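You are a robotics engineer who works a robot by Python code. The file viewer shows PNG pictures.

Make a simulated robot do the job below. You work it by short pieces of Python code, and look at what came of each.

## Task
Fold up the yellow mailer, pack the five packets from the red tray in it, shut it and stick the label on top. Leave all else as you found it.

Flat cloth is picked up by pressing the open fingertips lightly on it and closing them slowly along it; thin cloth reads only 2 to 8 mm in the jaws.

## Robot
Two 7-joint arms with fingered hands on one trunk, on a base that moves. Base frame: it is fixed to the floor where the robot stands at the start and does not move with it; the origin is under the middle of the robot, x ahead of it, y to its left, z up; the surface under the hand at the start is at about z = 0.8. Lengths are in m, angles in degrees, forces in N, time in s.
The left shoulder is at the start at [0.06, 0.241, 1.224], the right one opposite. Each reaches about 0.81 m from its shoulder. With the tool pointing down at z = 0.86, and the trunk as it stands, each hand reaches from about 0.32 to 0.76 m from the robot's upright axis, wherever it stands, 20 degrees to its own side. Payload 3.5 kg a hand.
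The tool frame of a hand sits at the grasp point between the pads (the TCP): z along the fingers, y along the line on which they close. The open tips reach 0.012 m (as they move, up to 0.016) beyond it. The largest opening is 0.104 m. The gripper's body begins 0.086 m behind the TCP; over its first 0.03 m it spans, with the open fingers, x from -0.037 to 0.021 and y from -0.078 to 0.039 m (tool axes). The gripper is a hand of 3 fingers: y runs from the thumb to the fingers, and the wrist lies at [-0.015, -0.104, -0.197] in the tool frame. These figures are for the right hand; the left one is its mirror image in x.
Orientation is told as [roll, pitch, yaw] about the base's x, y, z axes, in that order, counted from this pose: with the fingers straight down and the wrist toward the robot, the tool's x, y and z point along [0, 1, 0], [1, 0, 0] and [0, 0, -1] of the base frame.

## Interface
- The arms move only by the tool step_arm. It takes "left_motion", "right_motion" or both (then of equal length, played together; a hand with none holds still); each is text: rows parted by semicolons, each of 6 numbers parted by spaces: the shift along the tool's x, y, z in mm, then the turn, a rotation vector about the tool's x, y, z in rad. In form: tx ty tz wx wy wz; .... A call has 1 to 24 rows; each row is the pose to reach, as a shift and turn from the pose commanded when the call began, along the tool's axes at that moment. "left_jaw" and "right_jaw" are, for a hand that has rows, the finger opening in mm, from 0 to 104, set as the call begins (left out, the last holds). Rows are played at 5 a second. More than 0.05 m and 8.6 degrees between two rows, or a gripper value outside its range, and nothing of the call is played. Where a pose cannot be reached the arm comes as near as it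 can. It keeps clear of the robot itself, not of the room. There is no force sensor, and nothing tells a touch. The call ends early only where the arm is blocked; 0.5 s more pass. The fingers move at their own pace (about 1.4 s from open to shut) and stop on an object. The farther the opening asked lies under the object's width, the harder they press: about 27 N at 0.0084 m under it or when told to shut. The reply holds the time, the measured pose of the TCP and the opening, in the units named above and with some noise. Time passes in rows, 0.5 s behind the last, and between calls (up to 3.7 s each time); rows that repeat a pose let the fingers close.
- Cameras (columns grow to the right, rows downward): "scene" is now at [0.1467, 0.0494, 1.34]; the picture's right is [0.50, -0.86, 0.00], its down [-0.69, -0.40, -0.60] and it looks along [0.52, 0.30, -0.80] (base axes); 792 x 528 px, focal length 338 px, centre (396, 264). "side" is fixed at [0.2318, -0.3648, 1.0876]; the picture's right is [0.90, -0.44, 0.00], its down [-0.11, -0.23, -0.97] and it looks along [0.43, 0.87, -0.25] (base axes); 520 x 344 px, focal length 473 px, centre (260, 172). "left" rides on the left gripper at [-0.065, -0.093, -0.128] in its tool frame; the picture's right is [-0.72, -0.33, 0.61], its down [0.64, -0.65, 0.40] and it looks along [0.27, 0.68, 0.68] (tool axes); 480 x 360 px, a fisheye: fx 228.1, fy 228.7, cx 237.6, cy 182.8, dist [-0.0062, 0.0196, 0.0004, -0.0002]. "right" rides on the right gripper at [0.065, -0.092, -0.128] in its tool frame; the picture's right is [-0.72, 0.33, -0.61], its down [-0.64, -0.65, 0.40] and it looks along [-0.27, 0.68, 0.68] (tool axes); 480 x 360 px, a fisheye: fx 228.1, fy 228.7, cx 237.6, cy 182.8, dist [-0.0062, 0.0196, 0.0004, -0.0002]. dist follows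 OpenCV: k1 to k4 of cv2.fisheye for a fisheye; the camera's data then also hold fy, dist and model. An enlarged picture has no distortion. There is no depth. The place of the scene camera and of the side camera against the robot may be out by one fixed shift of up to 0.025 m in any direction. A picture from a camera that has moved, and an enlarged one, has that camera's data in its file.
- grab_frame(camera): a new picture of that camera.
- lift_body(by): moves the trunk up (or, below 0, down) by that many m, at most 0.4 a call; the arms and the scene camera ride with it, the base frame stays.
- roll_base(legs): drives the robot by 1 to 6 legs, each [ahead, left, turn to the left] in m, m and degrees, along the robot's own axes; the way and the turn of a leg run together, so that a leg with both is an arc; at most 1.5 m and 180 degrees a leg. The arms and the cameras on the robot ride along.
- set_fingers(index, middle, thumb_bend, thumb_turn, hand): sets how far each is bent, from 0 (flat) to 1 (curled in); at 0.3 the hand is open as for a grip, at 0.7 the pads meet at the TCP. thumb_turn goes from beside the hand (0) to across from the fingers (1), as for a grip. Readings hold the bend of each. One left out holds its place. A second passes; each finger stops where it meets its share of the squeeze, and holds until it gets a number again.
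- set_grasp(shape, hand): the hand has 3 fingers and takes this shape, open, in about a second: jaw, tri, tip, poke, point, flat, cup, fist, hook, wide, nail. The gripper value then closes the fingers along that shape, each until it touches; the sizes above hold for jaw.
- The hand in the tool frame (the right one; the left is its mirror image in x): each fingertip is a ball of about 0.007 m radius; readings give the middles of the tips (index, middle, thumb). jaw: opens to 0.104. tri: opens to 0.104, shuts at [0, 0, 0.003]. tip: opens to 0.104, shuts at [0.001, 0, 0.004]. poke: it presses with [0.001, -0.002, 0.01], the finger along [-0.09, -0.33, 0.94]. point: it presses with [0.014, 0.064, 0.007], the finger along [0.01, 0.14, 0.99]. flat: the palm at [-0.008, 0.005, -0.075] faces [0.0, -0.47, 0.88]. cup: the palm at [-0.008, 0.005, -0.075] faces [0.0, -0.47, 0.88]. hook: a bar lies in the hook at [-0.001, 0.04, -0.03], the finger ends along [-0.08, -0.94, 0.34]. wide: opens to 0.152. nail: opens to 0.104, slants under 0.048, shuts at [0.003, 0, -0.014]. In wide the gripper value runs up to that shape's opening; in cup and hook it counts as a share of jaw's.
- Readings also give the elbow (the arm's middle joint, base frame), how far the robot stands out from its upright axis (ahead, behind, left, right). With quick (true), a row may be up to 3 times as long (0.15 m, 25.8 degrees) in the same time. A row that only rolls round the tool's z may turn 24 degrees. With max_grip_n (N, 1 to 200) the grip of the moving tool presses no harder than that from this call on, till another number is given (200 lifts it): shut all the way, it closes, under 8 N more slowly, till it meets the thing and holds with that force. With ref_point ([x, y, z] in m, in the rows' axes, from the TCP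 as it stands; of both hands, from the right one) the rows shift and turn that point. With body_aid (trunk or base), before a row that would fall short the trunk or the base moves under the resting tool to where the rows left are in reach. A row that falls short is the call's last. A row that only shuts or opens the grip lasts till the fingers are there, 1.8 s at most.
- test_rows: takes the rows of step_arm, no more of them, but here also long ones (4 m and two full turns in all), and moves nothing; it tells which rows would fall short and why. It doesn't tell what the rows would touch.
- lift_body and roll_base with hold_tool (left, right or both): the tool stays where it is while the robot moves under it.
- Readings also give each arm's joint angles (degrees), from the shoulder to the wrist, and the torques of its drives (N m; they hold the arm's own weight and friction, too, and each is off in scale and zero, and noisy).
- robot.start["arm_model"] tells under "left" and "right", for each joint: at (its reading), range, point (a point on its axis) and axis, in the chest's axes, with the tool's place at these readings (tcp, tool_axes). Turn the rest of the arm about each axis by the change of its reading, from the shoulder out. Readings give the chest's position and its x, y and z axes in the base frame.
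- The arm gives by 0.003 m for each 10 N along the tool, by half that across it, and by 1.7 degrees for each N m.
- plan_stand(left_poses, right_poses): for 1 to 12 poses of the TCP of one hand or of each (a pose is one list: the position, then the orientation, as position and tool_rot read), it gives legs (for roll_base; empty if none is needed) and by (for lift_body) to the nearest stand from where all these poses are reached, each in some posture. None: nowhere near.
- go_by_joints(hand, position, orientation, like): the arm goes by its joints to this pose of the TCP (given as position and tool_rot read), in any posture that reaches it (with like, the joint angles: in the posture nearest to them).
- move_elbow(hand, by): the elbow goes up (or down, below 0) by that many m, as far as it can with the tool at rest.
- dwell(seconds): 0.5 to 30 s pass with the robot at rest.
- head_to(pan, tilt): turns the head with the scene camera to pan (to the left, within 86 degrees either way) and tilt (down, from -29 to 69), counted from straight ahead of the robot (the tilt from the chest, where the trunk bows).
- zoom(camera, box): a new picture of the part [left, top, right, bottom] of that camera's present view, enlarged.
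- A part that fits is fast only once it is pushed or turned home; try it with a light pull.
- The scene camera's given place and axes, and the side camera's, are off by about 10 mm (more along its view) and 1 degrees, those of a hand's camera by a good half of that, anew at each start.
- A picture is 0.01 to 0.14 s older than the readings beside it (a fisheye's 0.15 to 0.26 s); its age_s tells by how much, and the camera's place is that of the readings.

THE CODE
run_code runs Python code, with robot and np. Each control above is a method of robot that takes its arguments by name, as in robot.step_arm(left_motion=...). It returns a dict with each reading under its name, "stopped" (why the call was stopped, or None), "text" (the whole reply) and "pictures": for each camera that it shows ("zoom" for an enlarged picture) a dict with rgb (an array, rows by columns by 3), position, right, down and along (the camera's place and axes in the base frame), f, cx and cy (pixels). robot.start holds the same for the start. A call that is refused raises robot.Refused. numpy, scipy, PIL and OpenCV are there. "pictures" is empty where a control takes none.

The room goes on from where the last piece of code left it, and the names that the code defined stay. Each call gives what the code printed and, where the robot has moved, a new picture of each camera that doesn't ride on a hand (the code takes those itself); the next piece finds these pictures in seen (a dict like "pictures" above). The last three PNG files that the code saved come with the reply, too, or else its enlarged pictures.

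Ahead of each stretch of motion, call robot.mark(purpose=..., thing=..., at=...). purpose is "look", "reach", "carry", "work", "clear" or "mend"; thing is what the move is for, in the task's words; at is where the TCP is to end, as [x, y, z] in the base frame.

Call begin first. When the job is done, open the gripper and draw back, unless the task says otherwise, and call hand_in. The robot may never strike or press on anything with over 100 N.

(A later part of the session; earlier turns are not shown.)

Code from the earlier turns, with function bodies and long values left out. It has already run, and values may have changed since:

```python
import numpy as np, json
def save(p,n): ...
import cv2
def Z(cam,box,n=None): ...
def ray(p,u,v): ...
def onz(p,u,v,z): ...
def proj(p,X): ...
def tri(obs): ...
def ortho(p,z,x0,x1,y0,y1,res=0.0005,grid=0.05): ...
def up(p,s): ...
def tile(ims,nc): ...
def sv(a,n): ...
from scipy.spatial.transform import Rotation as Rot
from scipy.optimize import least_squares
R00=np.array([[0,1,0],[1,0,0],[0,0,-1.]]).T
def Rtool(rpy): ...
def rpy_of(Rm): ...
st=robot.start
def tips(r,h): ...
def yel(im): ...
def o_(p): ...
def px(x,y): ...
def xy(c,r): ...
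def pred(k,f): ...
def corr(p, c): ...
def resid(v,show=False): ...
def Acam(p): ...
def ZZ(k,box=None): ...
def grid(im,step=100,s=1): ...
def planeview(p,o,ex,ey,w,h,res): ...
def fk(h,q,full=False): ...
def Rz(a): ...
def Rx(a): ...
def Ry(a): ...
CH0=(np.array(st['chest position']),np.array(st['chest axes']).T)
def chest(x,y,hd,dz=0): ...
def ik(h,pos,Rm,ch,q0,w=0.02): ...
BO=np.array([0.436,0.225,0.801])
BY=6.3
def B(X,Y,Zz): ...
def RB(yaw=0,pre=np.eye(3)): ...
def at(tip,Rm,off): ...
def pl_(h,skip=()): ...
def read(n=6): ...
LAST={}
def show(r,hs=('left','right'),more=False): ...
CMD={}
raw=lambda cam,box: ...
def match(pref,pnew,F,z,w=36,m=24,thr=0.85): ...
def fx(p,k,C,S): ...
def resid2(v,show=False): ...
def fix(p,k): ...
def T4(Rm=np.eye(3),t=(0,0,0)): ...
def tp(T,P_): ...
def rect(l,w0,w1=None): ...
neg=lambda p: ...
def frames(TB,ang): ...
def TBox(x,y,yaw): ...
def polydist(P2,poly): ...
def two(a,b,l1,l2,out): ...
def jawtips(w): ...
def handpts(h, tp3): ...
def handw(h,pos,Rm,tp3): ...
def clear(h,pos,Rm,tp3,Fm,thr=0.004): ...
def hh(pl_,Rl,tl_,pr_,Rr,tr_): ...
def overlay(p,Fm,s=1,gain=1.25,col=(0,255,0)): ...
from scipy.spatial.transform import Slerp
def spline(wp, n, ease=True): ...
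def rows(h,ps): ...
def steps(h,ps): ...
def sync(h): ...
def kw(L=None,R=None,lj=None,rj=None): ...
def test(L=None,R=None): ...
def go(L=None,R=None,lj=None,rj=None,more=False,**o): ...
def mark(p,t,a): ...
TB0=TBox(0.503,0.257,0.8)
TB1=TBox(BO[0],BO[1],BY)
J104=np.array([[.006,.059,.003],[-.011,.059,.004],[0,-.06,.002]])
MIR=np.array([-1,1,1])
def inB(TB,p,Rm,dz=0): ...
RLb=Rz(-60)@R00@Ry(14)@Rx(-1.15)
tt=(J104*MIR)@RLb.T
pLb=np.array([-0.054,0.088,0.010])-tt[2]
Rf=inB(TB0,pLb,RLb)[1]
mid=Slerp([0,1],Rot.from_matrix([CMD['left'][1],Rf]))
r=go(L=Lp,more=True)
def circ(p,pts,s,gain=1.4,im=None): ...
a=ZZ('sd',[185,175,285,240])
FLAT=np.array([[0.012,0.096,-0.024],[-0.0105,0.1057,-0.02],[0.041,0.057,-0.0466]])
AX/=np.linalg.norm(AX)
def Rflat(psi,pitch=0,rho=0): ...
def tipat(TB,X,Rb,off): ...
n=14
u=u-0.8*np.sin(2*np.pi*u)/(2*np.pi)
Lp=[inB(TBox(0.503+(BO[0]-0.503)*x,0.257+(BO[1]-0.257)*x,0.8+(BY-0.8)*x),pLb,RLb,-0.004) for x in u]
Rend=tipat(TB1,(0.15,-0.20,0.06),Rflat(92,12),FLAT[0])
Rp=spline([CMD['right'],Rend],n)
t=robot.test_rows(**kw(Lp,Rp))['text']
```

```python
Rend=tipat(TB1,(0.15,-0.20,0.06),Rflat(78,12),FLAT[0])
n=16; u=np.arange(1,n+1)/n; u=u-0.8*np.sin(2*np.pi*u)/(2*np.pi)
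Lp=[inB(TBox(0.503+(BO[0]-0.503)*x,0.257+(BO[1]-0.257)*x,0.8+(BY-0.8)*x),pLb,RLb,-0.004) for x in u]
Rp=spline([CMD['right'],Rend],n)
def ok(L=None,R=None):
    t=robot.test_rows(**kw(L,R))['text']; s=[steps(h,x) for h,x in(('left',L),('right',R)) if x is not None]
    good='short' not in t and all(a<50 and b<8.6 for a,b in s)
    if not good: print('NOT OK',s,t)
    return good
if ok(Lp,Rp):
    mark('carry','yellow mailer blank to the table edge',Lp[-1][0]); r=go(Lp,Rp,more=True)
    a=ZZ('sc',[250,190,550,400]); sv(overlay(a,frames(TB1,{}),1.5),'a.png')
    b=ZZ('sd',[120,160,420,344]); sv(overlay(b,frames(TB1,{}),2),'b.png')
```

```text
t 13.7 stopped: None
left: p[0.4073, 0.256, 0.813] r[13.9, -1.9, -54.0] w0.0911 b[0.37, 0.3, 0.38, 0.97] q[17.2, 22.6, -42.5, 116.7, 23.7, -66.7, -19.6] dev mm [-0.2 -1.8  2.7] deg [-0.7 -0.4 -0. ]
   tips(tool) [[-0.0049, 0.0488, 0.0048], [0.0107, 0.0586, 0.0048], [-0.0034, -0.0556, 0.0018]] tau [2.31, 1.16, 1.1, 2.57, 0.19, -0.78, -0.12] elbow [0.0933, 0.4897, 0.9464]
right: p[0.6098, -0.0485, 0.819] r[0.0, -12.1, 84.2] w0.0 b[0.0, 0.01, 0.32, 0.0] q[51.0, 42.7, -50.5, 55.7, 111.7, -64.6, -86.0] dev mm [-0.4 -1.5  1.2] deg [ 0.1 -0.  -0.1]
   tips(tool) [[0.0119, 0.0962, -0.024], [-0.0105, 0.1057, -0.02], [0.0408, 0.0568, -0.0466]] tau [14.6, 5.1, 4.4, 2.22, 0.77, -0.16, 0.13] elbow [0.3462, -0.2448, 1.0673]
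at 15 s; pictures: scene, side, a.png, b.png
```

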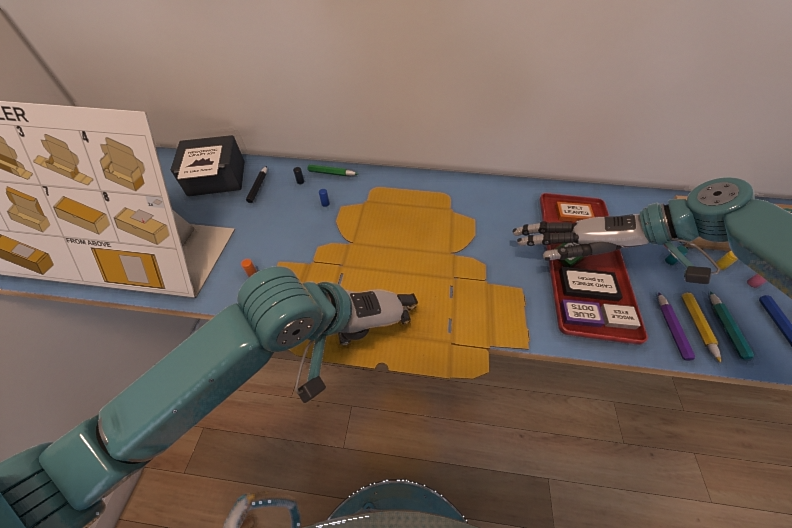

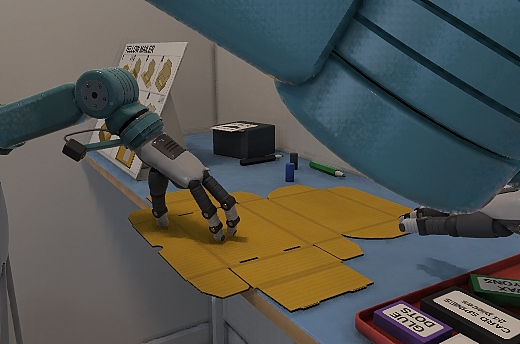

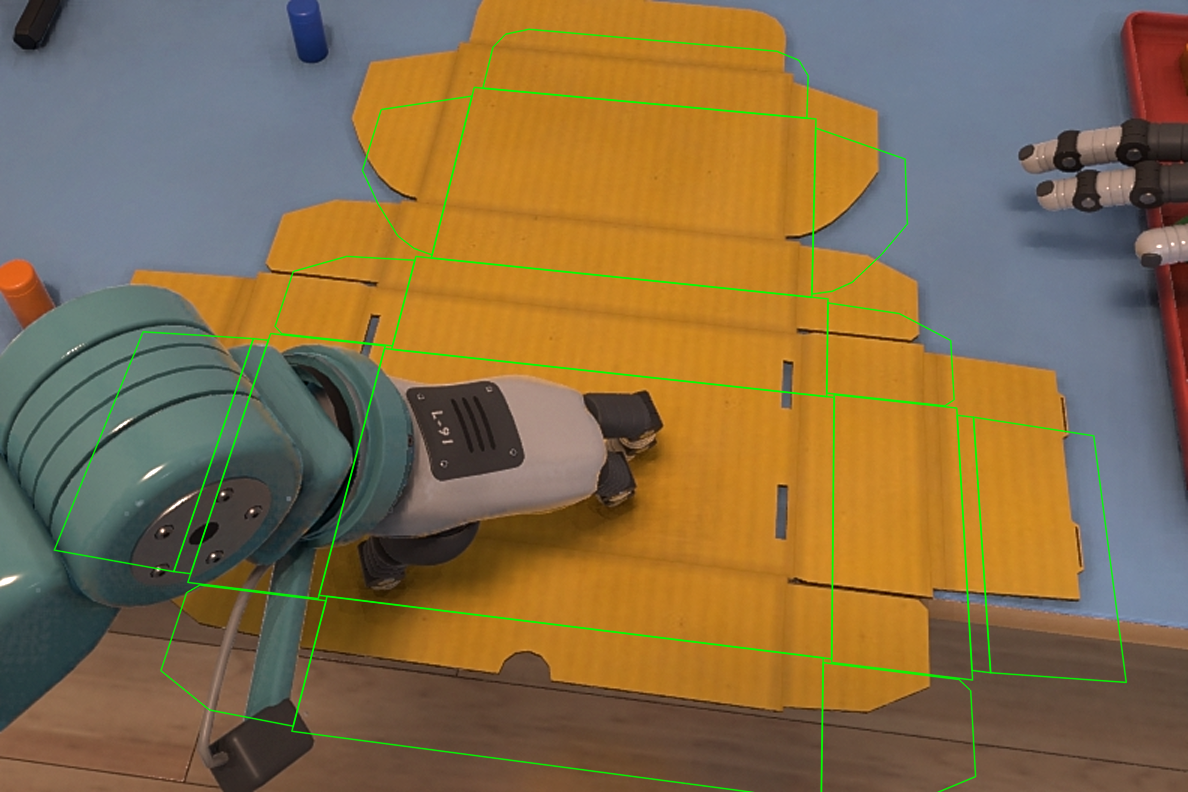

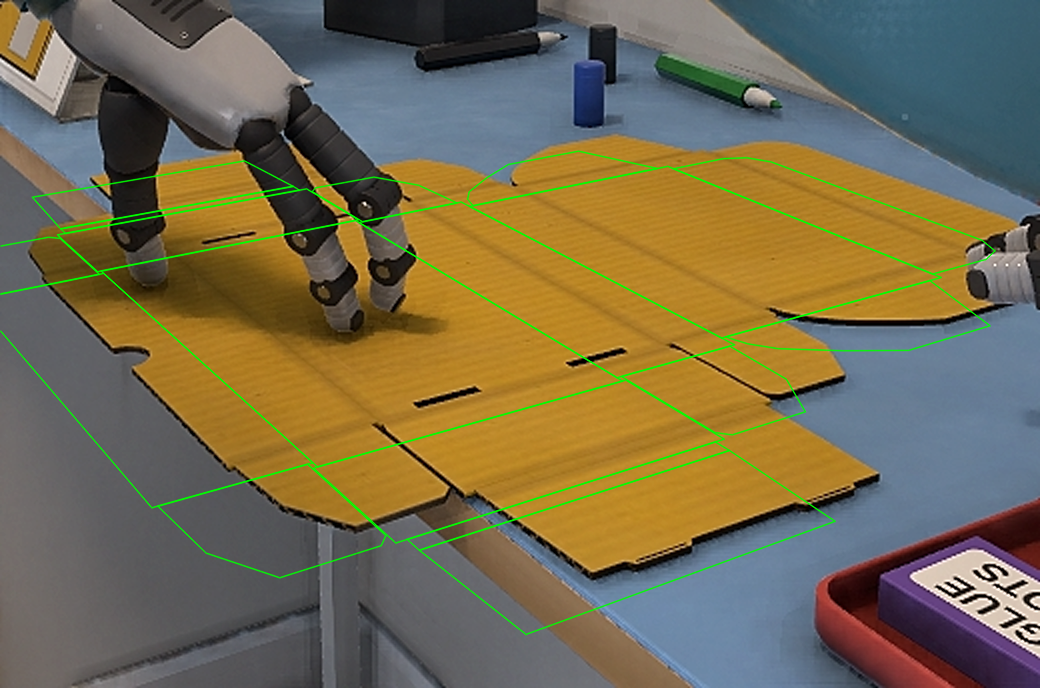

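```python
def fitbox(ob,pose0,ang0,free,freepose=True):
    def f(v):
        TB=TBox(*v[:3]) if freepose else TBox(*pose0); an=dict(ang0); an.update(zip(free,v[3:])); Fm=frames(TB,an); o=[]
        for p,s,u,v_,k,l in ob:
            X=tp(Fm[k],np.r_[l,0.0015][:3]); o+=list((proj(p,X)-((np.array([u,v_])+.5)/s-.5))/p['f']*np.linalg.norm(X-p['position'])*1000)
        return np.array(o)
    s=least_squares(f,np.r_[pose0,[ang0.get(k,0) for k in free]],x_scale=np.r_[.001,.001,1,np.ones(len(free))])
    an=dict(ang0); an.update(zip(free,np.round(s.x[3:],1))); print('pose',np.round(s.x[:3],4),{k:float(v_) for k,v_ in an.items()},'res',np.round(np.hypot(s.fun[::2],s.fun[1::2]),1))
    return s.x[:3],an
SL={'RB':(.0335,-.101),'RF':(-.0335,-.101),'LB':(.0335,.101),'LF':(-.0335,.101)}
ob=[(a,1.5,787,384,'base',SL['RB']),(a,1.5,782,511,'base',SL['RF']),(a,1.5,1056,372,'RI',(.0545,.058)),(a,1.5,1080,599,'RI',(.0545,-.058)),(a,1.5,133,270,'LI',(.0545,-.058)),
(a,1.5,878,110,'DR',(.0485,.1)),(a,1.5,352,119,'DL',(.0485,-.054)),(a,1.5,370,62,'DL',(.0485,-.1)),(a,1.5,782,710,'F',(.057,.1045)),
(b,2,447,397,'base',SL['RF']),(b,2,596,357,'base',SL['RB']),(b,2,229,238,'base',SL['LF']),(b,2,592,573,'RI',(.0545,-.058)),(b,2,233,468,'F',(.057,.1045))]
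pose,an=fitbox(ob,(0.47,0.24,5),{},['F'])
TB=TBox(*pose); print(np.round(tp(np.linalg.inv(TB),tips(LAST,'left'))*1000,1), 'edge X',tp(np.linalg.inv(TB),[B(-.03,-.2,0),B(-.03,0,0),B(-.03,.2,0)])[:,0])
sv(overlay(b,frames(TB,an),2),'b.png')
```

```text
pose [0.4689 0.2439 6.0422] {'F': -2.8} res [0.1 0.2 1.5 0.9 2.5 0.8 0.8 0.6 0.2 0.4 0.5 0.3 0.2 0.5]
[[-38.6 -25.7   7.6]
 [-20.7 -26.5  11.6]
 [-90.2  65.2   7.4]] edge X [-0.06379021 -0.0646902  -0.0655902 ]
at 15 s; pictures: b.png
```

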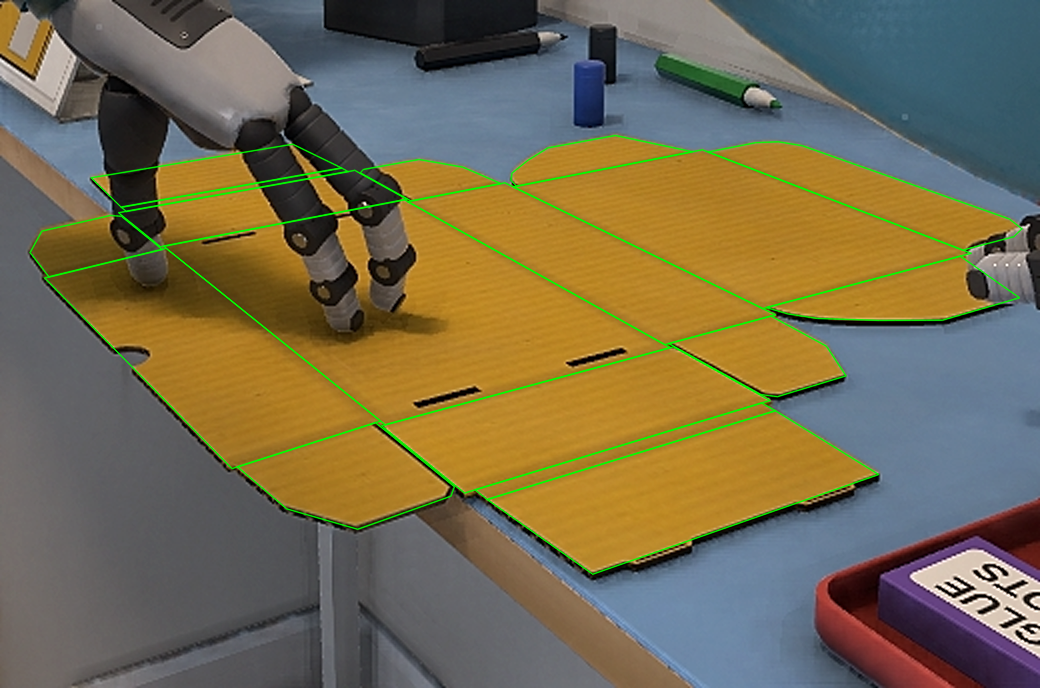

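```python
TB=TBox(*pose)
def Rjaw(yaw,pitch=0,roll=0): return Rz(yaw)@Ry(-pitch)@Rx(roll)@R00
J60=jawtips(0.06)
def front_pose(al,extra=0.0,p=None,Y=0.025,d=0.017):
    p=50-40*np.clip(al,0,115)/115 if p is None else p
    g=np.radians(87-p-al); r_=0.0095+extra
    s,n_=(0.057+r_*np.sin(g)-d*np.cos(g),r_*np.cos(g)+d*np.sin(g)) if g>0 else (0.057-d,r_)
    a_=np.radians(al); es=np.array([-np.cos(a_),0,np.sin(a_)]); en=np.array([-np.sin(a_),0,-np.cos(a_)])
    return tipat(TB,np.array([-0.0635,Y,0.0005])+s*es+n_*en,Rjaw(0,p),J60[2]*MIR)
Rhold=tipat(TB,(-0.008,-0.045,0.005),Rflat(80,0,45),FLAT[1])
print('R',clear('right',*Rhold,FLAT,frames(TB,{'F':125})))
for al in(0,20,40,60,90,115,130):
    ps=front_pose(al); print(al,clear('left',*ps,J60,frames(TB,{'F':al})),hh(*ps,J60,*Rhold,FLAT))
f0=front_pose(-6); pre=(f0[0]+TB[:3,:3]@[-0.025,0,0.0],f0[1]); mid=Slerp([0,1],Rot.from_matrix([CMD['left'][1],f0[1]]))
Lp=spline([CMD['left'],(CMD['left'][0]+[-0.004,0,0.022],mid(0.08).as_matrix()),(pre[0]+[0.01,0,0.055],mid(0.75).as_matrix()),pre,f0],20)
Rp=spline([CMD['right'],(Rhold[0]+[0.01,-0.02,0.03],Rhold[1]),(Rhold[0]+[0,0,0.012],Rhold[1]),Rhold],20)
for i in range(0,20,1): print(i,clear('left',*Lp[i],J60,frames(TB,{}),0.006),clear('left',*Lp[i],J104,frames(TB,{}),0.006) if i<5 else '',clear('right',*Rp[i],FLAT,frames(TB,{}),0.004),hh(*Lp[i],J60,*Rp[i],FLAT)[0])
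test(Lp,Rp)
```

```text
R ['base/middle:-5', 'F/index1:-5', 'F/index:-6', 'table/middle:-2']
0 ['F/thumb:-1'] (59, np.str_('index'), np.str_('index'))
20 ['F/thumb:-1'] (59, np.str_('index'), np.str_('index'))
40 ['F/thumb:-1'] (59, np.str_('index'), np.str_('index'))
60 ['F/thumb:-1'] (60, np.str_('index'), np.str_('index'))
90 ['F/thumb:1'] (63, np.str_('index'), np.str_('index'))
115 ['F/thumb:1'] (60, np.str_('thumb'), np.str_('index'))
130 ['F/thumb:0'] (56, np.str_('thumb'), np.str_('index'))
0 ['base/index:-0', 'base/middle:3', 'F/thumb:-1', 'table/index:3'] ['F/thumb:3'] [] 224
1 [] [] [] 218
2 [] [] [] 212
3 [] [] [] 205
4 [] [] [] 197
5 []  [] 188
6 []  [] 175
7 []  [] 162
8 []  [] 149
9 []  [] 137
10 []  [] 126
11 []  [] 116
12 []  [] 108
13 []  [] 99
14 []  [] 93
15 []  [] 88
16 []  [] 79
17 []  [] 71
18 []  ['base/middle:3'] 63
19 ['F/thumb:2']  ['base/middle:-5', 'table/middle:-2'] 57
steps (19, np.float64(5.8)) (22, np.float64(3.9)) every row is in reach
left fingertips at the last pose, as now bent (base frame): [[0.408, 0.256, 0.845], [0.412, 0.274, 0.854], [0.336, 0.255, 0.765]]
right fingertips at the last pose, as now bent (base frame): [[0.447, 0.199, 0.822], [0.466, 0.196, 0.805], [0.419, 0.177, 0.862]]
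at 16 s; pictures: scene, side
```

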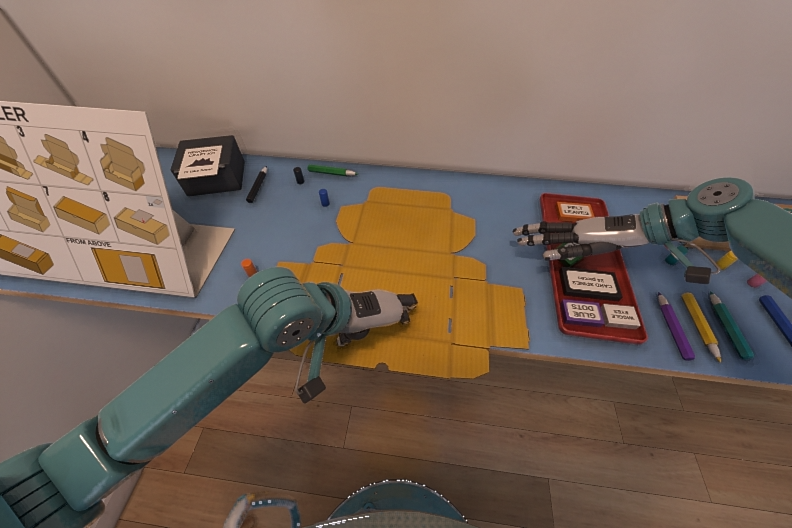

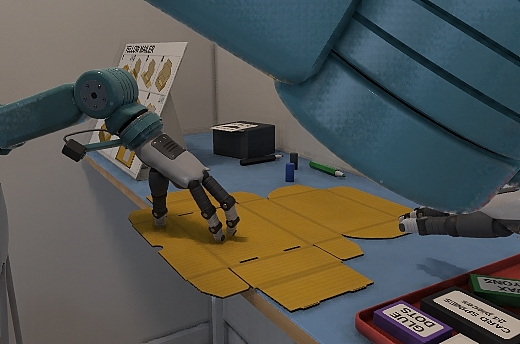

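```python
Rhold=tipat(TB,(0.006,-0.045,0.005),Rflat(88,0,45),FLAT[1])
print('R',clear('right',*Rhold,FLAT,frames(TB,{'F':125})))
c=CMD['left']; up1=(c[0]+[0,0,0.012],c[1]); up2=(c[0]+[-0.004,0,0.026],mid(0.06).as_matrix())
Lp=[up1,up2]+spline([up2,(pre[0]+[0.01,0,0.055],mid(0.75).as_matrix()),pre,f0],15)
Rp=spline([CMD['right'],(Rhold[0]+[0.01,-0.02,0.03],Rhold[1]),(Rhold[0]+[0,0,0.012],Rhold[1]),Rhold],17)
if ok(Lp,Rp):
    mark('reach','front wall of the yellow mailer',Lp[-1][0]); r=go(Lp,Rp,lj=60,more=True)
    b=ZZ('sd',[60,130,330,310]); sv(circ(b,np.r_[tips(r,'left'),tips(r,'right')],2,im=overlay(b,frames(TB,{}),2)),'b.png')
    l=ZZ('L'); sv(overlay(l,frames(TB,{}),2.2),'a.png')
```

```text
R ['base/middle:-5', 'table/middle:-2']
t 20.3 stopped: None
left: p[0.3722, 0.2594, 0.8117] r[0.0, -49.9, 6.4] w0.06 b[0.47, 0.47, 0.47, 0.99] q[-14.1, 15.5, -47.4, 104.3, -101.5, -45.5, 102.1] dev mm [-0.7  0.5 -0.4] deg [-0.   0.1  0.4]
   tips(tool) [[-0.0064, 0.0366, 0.0039], [0.0109, 0.0367, 0.0045], [-0.0003, -0.0387, 0.0035]] tau [0.24, -1.46, -0.16, 5.63, -0.47, -0.09, -0.02] elbow [-0.0529, 0.4209, 0.9386]
right: p[0.419, 0.1096, 0.8093] r[32.5, 7.9, 65.8] w0.0 b[0.0, 0.0, 0.32, 0.0] q[49.4, 41.6, -70.4, 93.4, 91.5, -53.3, -7.9] dev mm [ 0.7 -1.2 -1.1] deg [ 0.4 -0.1 -0.1]
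   tips(tool) [[0.0119, 0.0962, -0.024], [-0.0088, 0.108, -0.0214], [0.0408, 0.0568, -0.0466]] tau [11.52, 3.21, 4.32, 2.89, 0.2, 0.25, 0.18] elbow [0.3413, -0.2349, 1.0491]
at 20 s; pictures: scene, side, b.png, a.png
```

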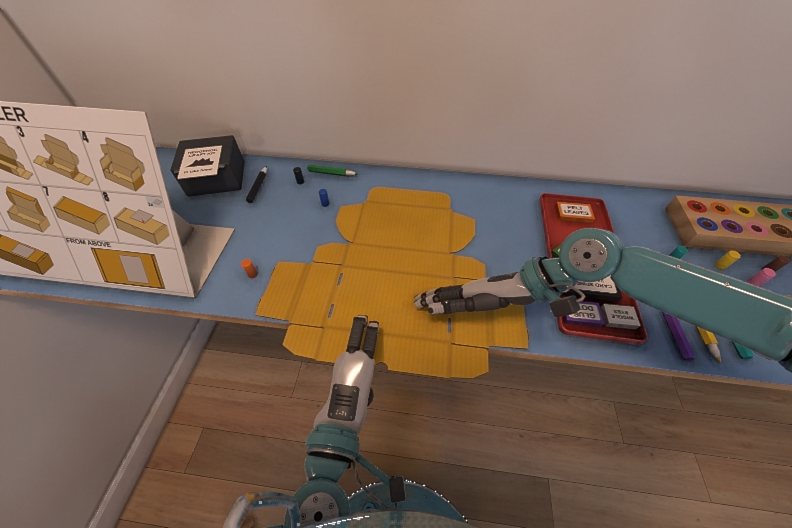

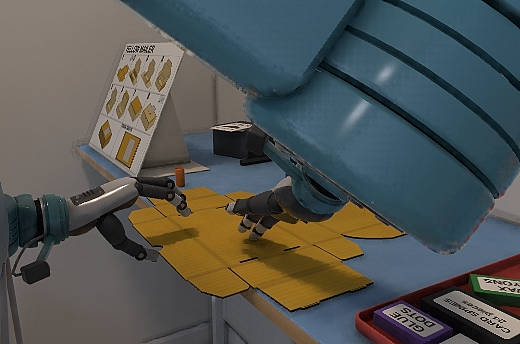

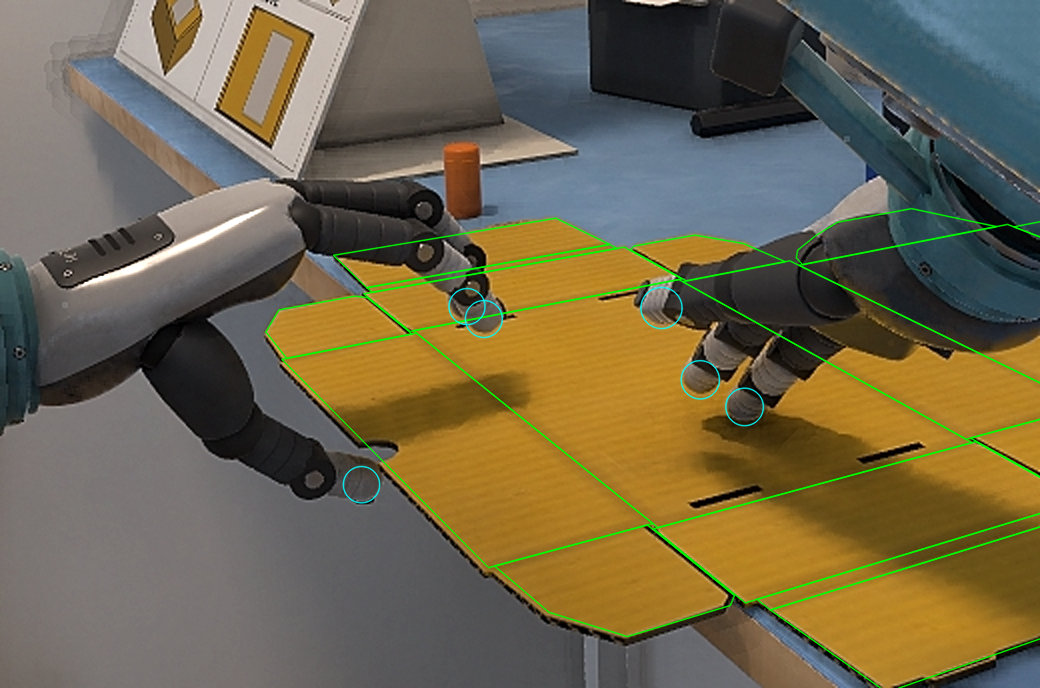

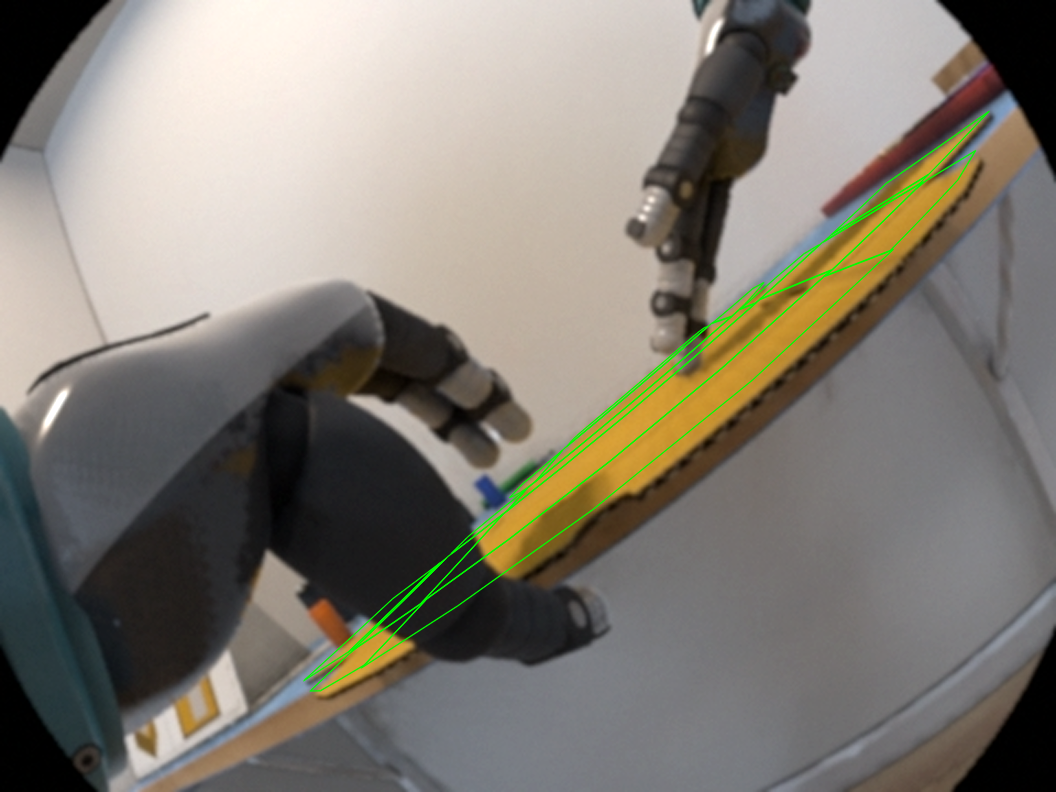

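```python
def jawtips(w):
    y=w/2+0.007
    return np.array([[.006,y,.0035],[-.011,y,.0043],[0,-y-.0012,.003]])
J60=jawtips(0.06)
def front_pose(al,extra=0.0,p=None,Y=0.025,d=0.014):
    p=50-38*np.clip(al,0,115)/115 if p is None else p
    g=np.radians(72-p-al); r_=0.009+extra
    s,n_=(0.057+r_*np.sin(g)-d*np.cos(g),r_*np.cos(g)+d*np.sin(g)) if g>0 else (0.057-d,r_)
    a_=np.radians(al); es=np.array([-np.cos(a_),0,np.sin(a_)]); en=np.array([-np.sin(a_),0,-np.cos(a_)])
    return tipat(TB,np.array([-0.0635,Y,0.0005])+s*es+n_*en,Rjaw(0,p),J60[2]*MIR)
als=[-5,0,8,18,28,38,48,58,68,78,88,98,107,114,116,110,98,86,76,70]
Lp=[front_pose(x,p=None if i<15 else 12) for i,x in enumerate(als)]
Rh2=(Rhold[0]+[0,0,-0.003],Rhold[1]); Rp=[Rh2]*len(Lp)
if ok(Lp,Rp):
    mark('work','fold the front wall up',Lp[-1][0]); r=go(Lp,Rp,more=True)
    b=ZZ('sd',[60,130,330,310]); sv(circ(b,np.r_[tips(r,'left'),tips(r,'right')],2,im=overlay(b,frames(TB,{'F':90}),2)),'b.png')
    a=ZZ('sc',[250,220,550,420]); sv(overlay(a,frames(TB,{'F':90}),1.5),'a.png')
```

```text
t 24.8 stopped: None
left: p[0.4144, 0.2635, 0.8495] r[-0.1, -11.9, 6.0] w0.0571 b[0.47, 0.47, 0.5, 0.99] q[9.5, 12.9, -46.2, 123.3, -21.6, -79.5, 42.1] dev mm [-2.2  0.  -0.4] deg [-0.1  0.1 -0.1]
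   tips(tool) [[-0.0064, 0.0366, 0.0039], [0.0109, 0.0367, 0.0045], [-0.0014, -0.0342, 0.0031]] tau [5.12, -2.3, 1.99, 5.29, -0.58, 0.75, 0.05] elbow [0.0669, 0.4329, 0.9247]
right: p[0.4221, 0.1101, 0.8108] r[32.1, 6.6, 64.9] w0.0 b[0.0, 0.02, 0.32, 0.0] q[48.8, 41.9, -69.9, 93.7, 91.4, -51.9, -8.4] dev mm [ 3.8 -0.7  3.4] deg [ 1.4 -1.  -0.9]
   tips(tool) [[0.0119, 0.0962, -0.024], [-0.0098, 0.104, -0.0169], [0.0408, 0.0568, -0.0466]] tau [8.54, 2.64, 0.93, 2.1, -0.08, -1.13, 0.27] elbow [0.3382, -0.2372, 1.0524]
at 25 s; pictures: scene, side, b.png, a.png
```

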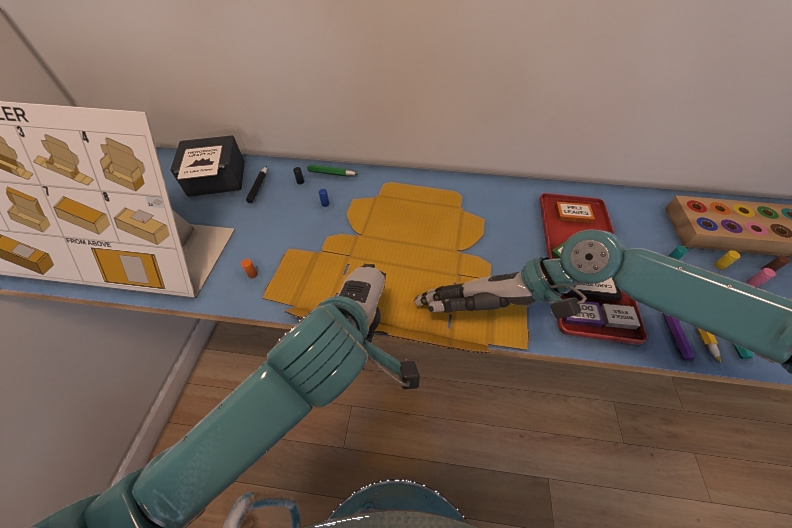

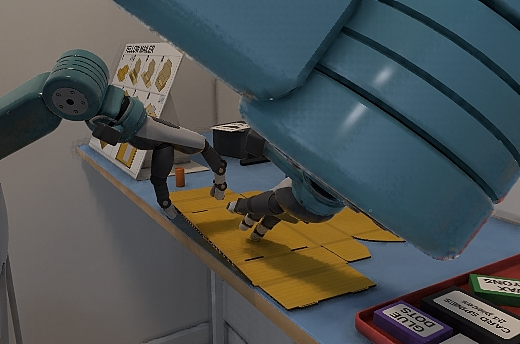

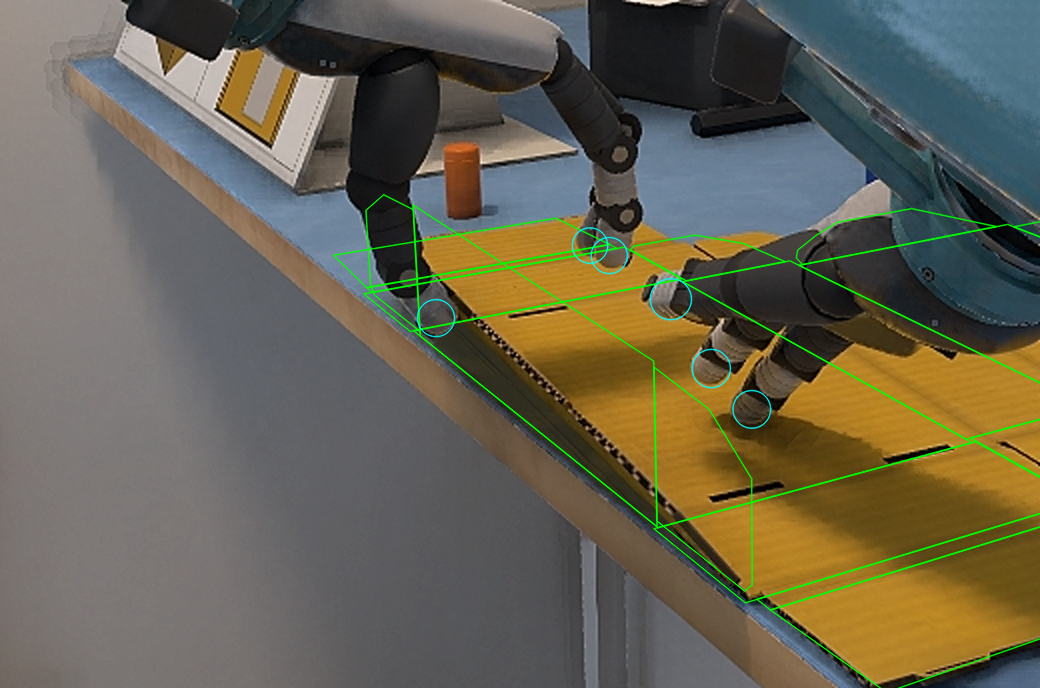

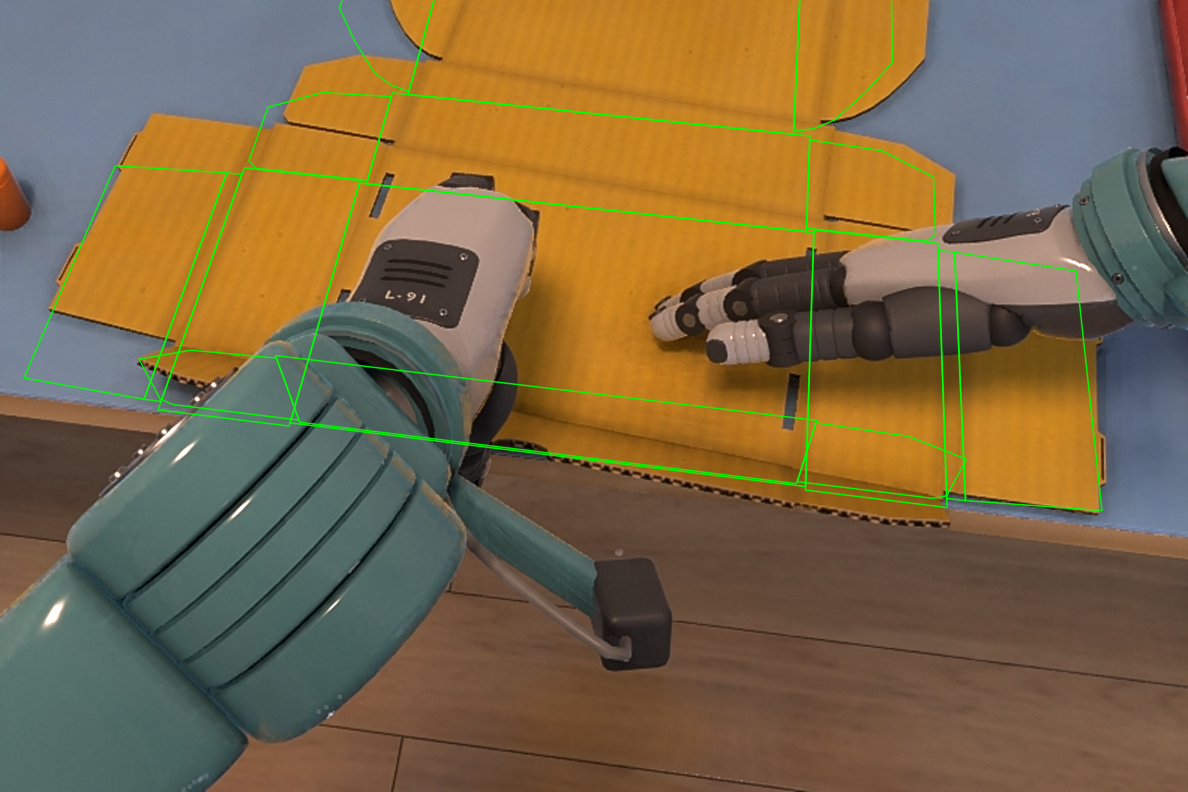

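```python
b2=ZZ('sd',[140,170,330,310]); l=ZZ('L'); rr_=ZZ('R')
sv(grid(np.clip(up(b2,2)*1.9,0,255).astype('uint8')),'b.png'); sv(tile([grid(np.clip(up(l,2)*1.2,0,255).astype('uint8')),grid(np.clip(up(rr_,2)*1.6,0,255).astype('uint8'))],2),'a.png')
ob=[(a,1.5,382,196,'base',SL['LB']),(a,1.5,791,402,'base',SL['RF']),(a,1.5,1101,511,'RI',(.0545,-.058)),(a,1.5,152,113,'LI',(.0545,-.058)),(a,1.5,51,311,'LI',(.0545,.058)),(a,1.5,926,57,'DR',(.0485,.054)),
(b,2,746,492,'base',SL['RF']),(b,2,917,453,'base',SL['RB']),(b,2,538,312,'base',SL['LF']),(a,1.5,949,524,'FR',(.0595,-.04)),(a,1.5,139,361,'FL',(.0595,.04))]
pose,an=fitbox(ob,pose,{'F':45},['F']); TB=TBox(*pose)
print(np.round(tp(np.linalg.inv(TB),np.r_[tips(LAST,'left'),tips(LAST,'right')])*1000,1))
sv(overlay(a,frames(TB,an),1.5),'c.png')
```

```text
pose [0.485  0.2425 1.5665] {'F': 49.6} res [0.3 0.6 2.2 1.  0.4 1.8 0.8 0.8 0.3 1.1 0.7]
[[ -33.    19.4   52. ]
 [ -34.1   36.6   51.4]
 [-102.7   19.    38.2]
 [ -19.9  -43.7   25. ]
 [  -4.3  -45.1    6.7]
 [ -46.8  -69.5   63.8]]
at 25 s; pictures: b.png, a.png, c.png
```

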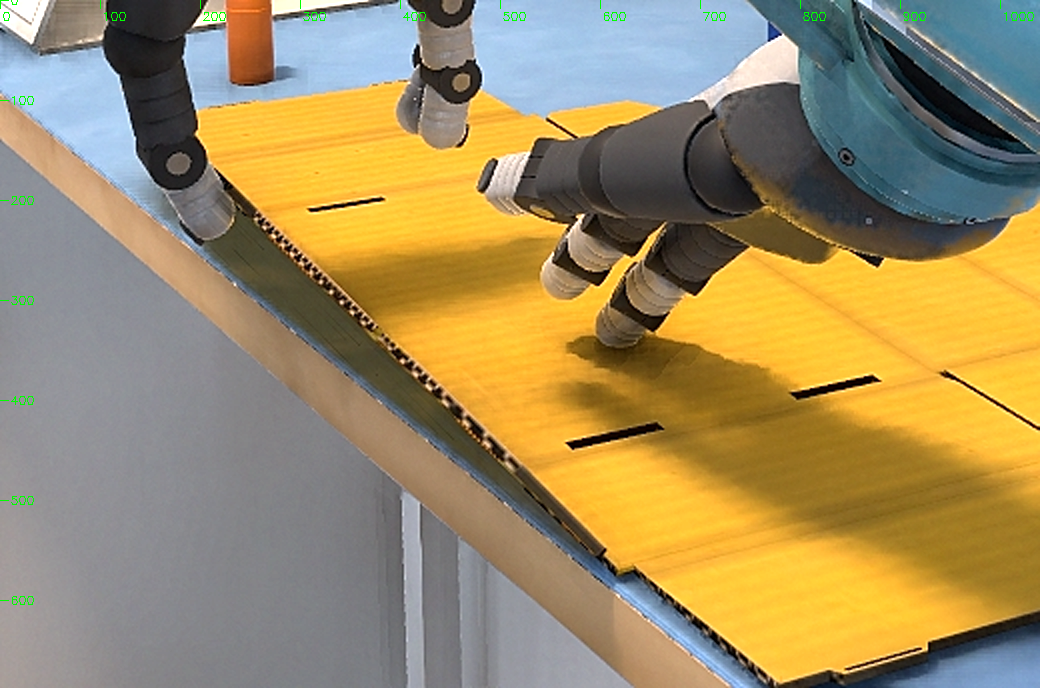

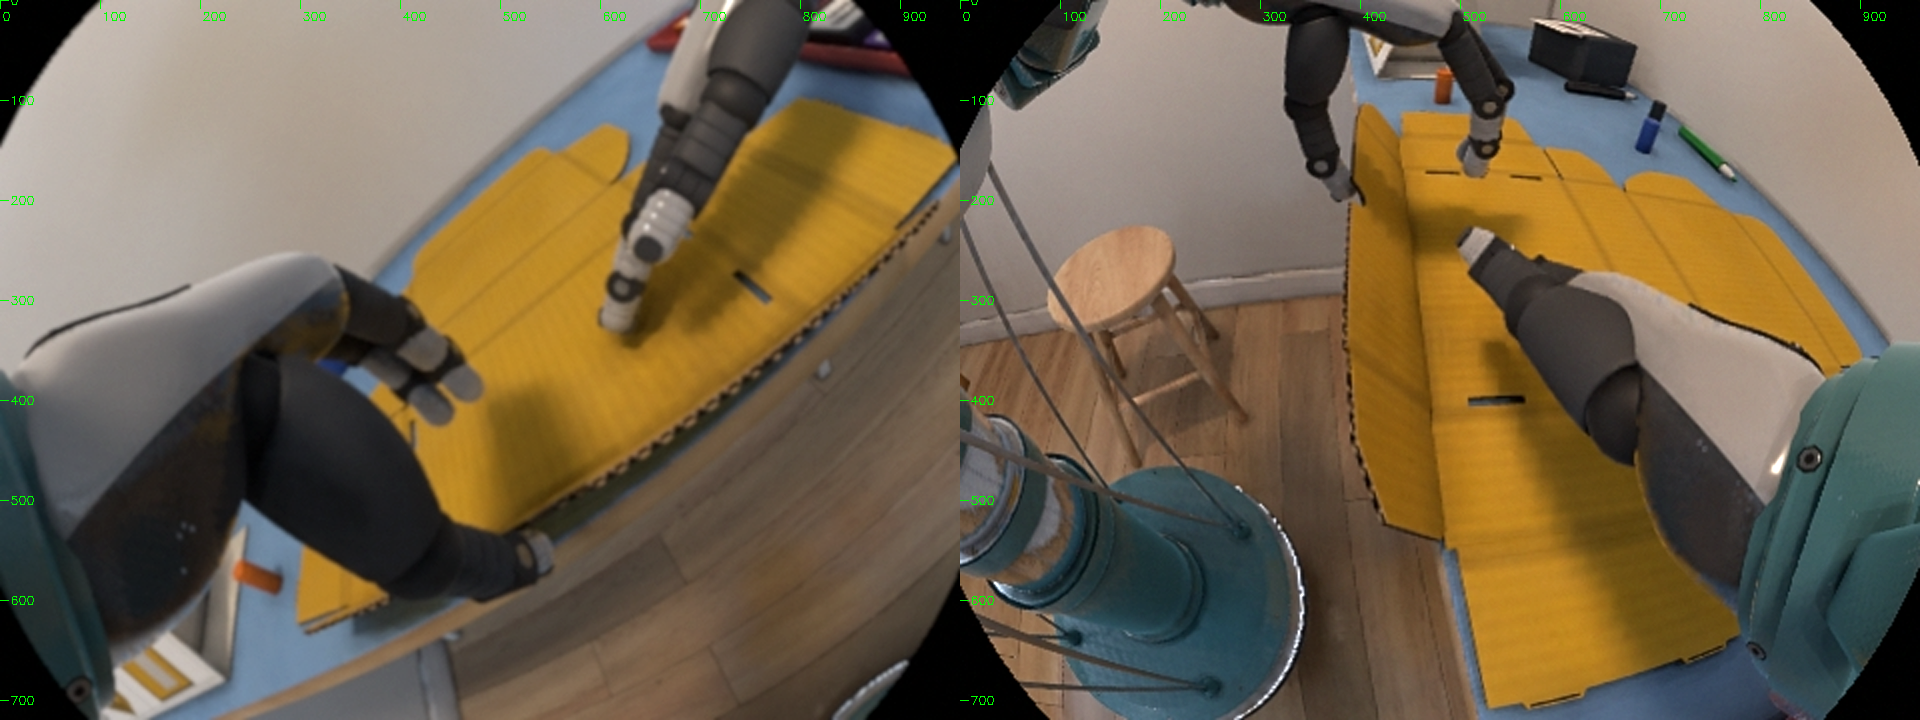

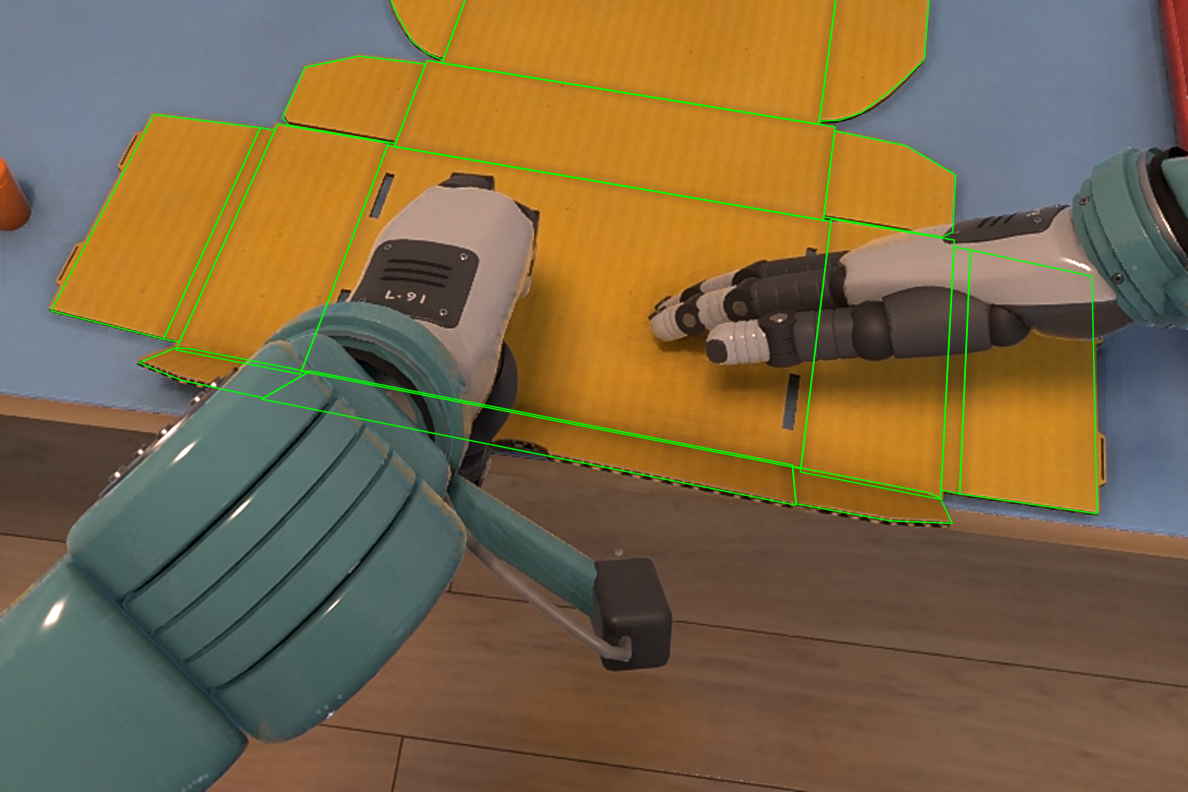

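```python
def chest_of(r): return np.array(r['chest position']),np.array(r['chest axes']).T
def jac(h,q,ch,X):
    _,T,pts,axs=fk(h,q,True); pts=ch[0]+pts@ch[1].T; axs=axs@ch[1].T
    return np.cross(axs,X-pts),pts,axs
ch=chest_of(LAST)
def gravreg(h,q,ch):
    X,T,pts,axs=fk(h,q,True); pts=ch[0]+pts@ch[1].T; axs=axs@ch[1].T; X=ch[0]+ch[1]@X; T=ch[1]@T
    cols=[]
    for P_,k in [(pts[3],3),(pts[5],5),(X+T@[0,-.05,-.12],7)]:
        c=np.cross(axs,P_-pts)@[0,0,9.81]; c[k:]=0; cols.append(c)
    return np.array(cols).T
ch0=CH0
FREE={'left':[(st['left_joint angles'],st['left_joint torques'],ch0),([-24.5,44.8,47.2,143.8,59.4,-87.6,15.2],[0.76,6.45,4.32,2.39,-0.09,0.6,-0.01],ch),([29.2,22.8,-40.4,102.1,39.4,-64.3,-32.5],[7.8,1.21,3.87,5.3,0.11,0.63,-0.04],ch),([-14.1,15.5,-47.4,104.3,-101.5,-45.5,102.1],[0.24,-1.46,-0.16,5.63,-0.47,-0.09,-0.02],ch)],
'right':[(st['right_joint angles'],st['right_joint torques'],ch0),([59.7,51.2,-53.4,121.0,39.1,-92.4,65.2],[12.79,3.75,5.55,1.93,-0.56,0.26,0.18],ch),([51.0,42.7,-50.5,55.7,111.7,-64.6,-86.0],[14.6,5.1,4.4,2.22,0.77,-0.16,0.13],ch)]}
MS={}
def fitg():
    for h in FREE:
        A=np.vstack([gravreg(h,q,c) for q,t,c in FREE[h]]); y=np.concatenate([t for q,t,c in FREE[h]])
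        MS[h]=np.linalg.lstsq(A,y,rcond=None)[0]; print(h,np.round(MS[h],2),np.round((y-A@MS[h]).reshape(-1,7).std(0),2),np.round((y-A@MS[h]).reshape(-1,7).mean(0),2))
fitg()
def force(h,X=None,r=None,q=None,tau=None):
    r=r or LAST; q=q or r[h+'_joint angles']; tau=tau or r[h+'_joint torques']; c=chest_of(r)
    X=np.array(r[h+'_position']) if X is None else X
    J,_,_=jac(h,q,c,X); w=1/np.array([.5,.5,.4,.3,.15,.15,.1])
    e=gravreg(h,q,c)@MS[h]-np.array(tau)
    return np.round(np.linalg.lstsq(J*w[:,None],e*w,rcond=None)[0],1)
print('L thumb',force('left',tips(LAST,'left')[2]),'R now',force('right',tips(LAST,'right')[1]))
print('R before',force('right',tips(LAST,'right')[1],q=[49.4,41.6,-70.4,93.4,91.5,-53.3,-7.9],tau=[11.52,3.21,4.32,2.89,0.2,0.25,0.18]))
print('L first press',force('left',np.array([.478,.29,.803]),q=[28.9,22.7,-40.6,101.0,39.4,-63.2,-33.0],tau=[7.64,0.59,2.9,3.47,0.05,0.39,-0.06]))
print('L after drag',force('left',np.array([.43,.22,.803]),q=[17.2,22.6,-42.5,116.7,23.7,-66.7,-19.6],tau=[2.31,1.16,1.1,2.57,0.19,-0.78,-0.12]))
z1=ZZ('sd',[150,185,210,225]); z2=ZZ('L',[225,230,305,290]); z3=ZZ('R',[160,70,240,130])
sv(tile([np.clip(up(z1,1.5)*2.2,0,255),np.clip(up(z2,1.3)*1.8,0,255),np.clip(up(z3,1.3)*1.8,0,255)],2),'a.png')
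```

```text
left [2.13 0.83 0.93] [0.33 0.48 0.15 0.24 0.05 0.04 0.02] [-0.52  0.14  0.43  0.5  -0.04  0.09 -0.12]
right [3.18 0.53 1.27] [0.61 0.55 0.11 0.28 0.05 0.03 0.05] [ 0.44 -0.23 -0.55  0.12 -0.01 -0.12  0.05]
L thumb [-1.1 -0.5 -0.8] R now [ 2.1 -2.6  9.2]
R before [-0.6 -1.6  2.9]
L first press [-1.4  0.4  3.6]
L after drag [ 2.4 -0.6  5.7]
at 25 s; pictures: a.png
```

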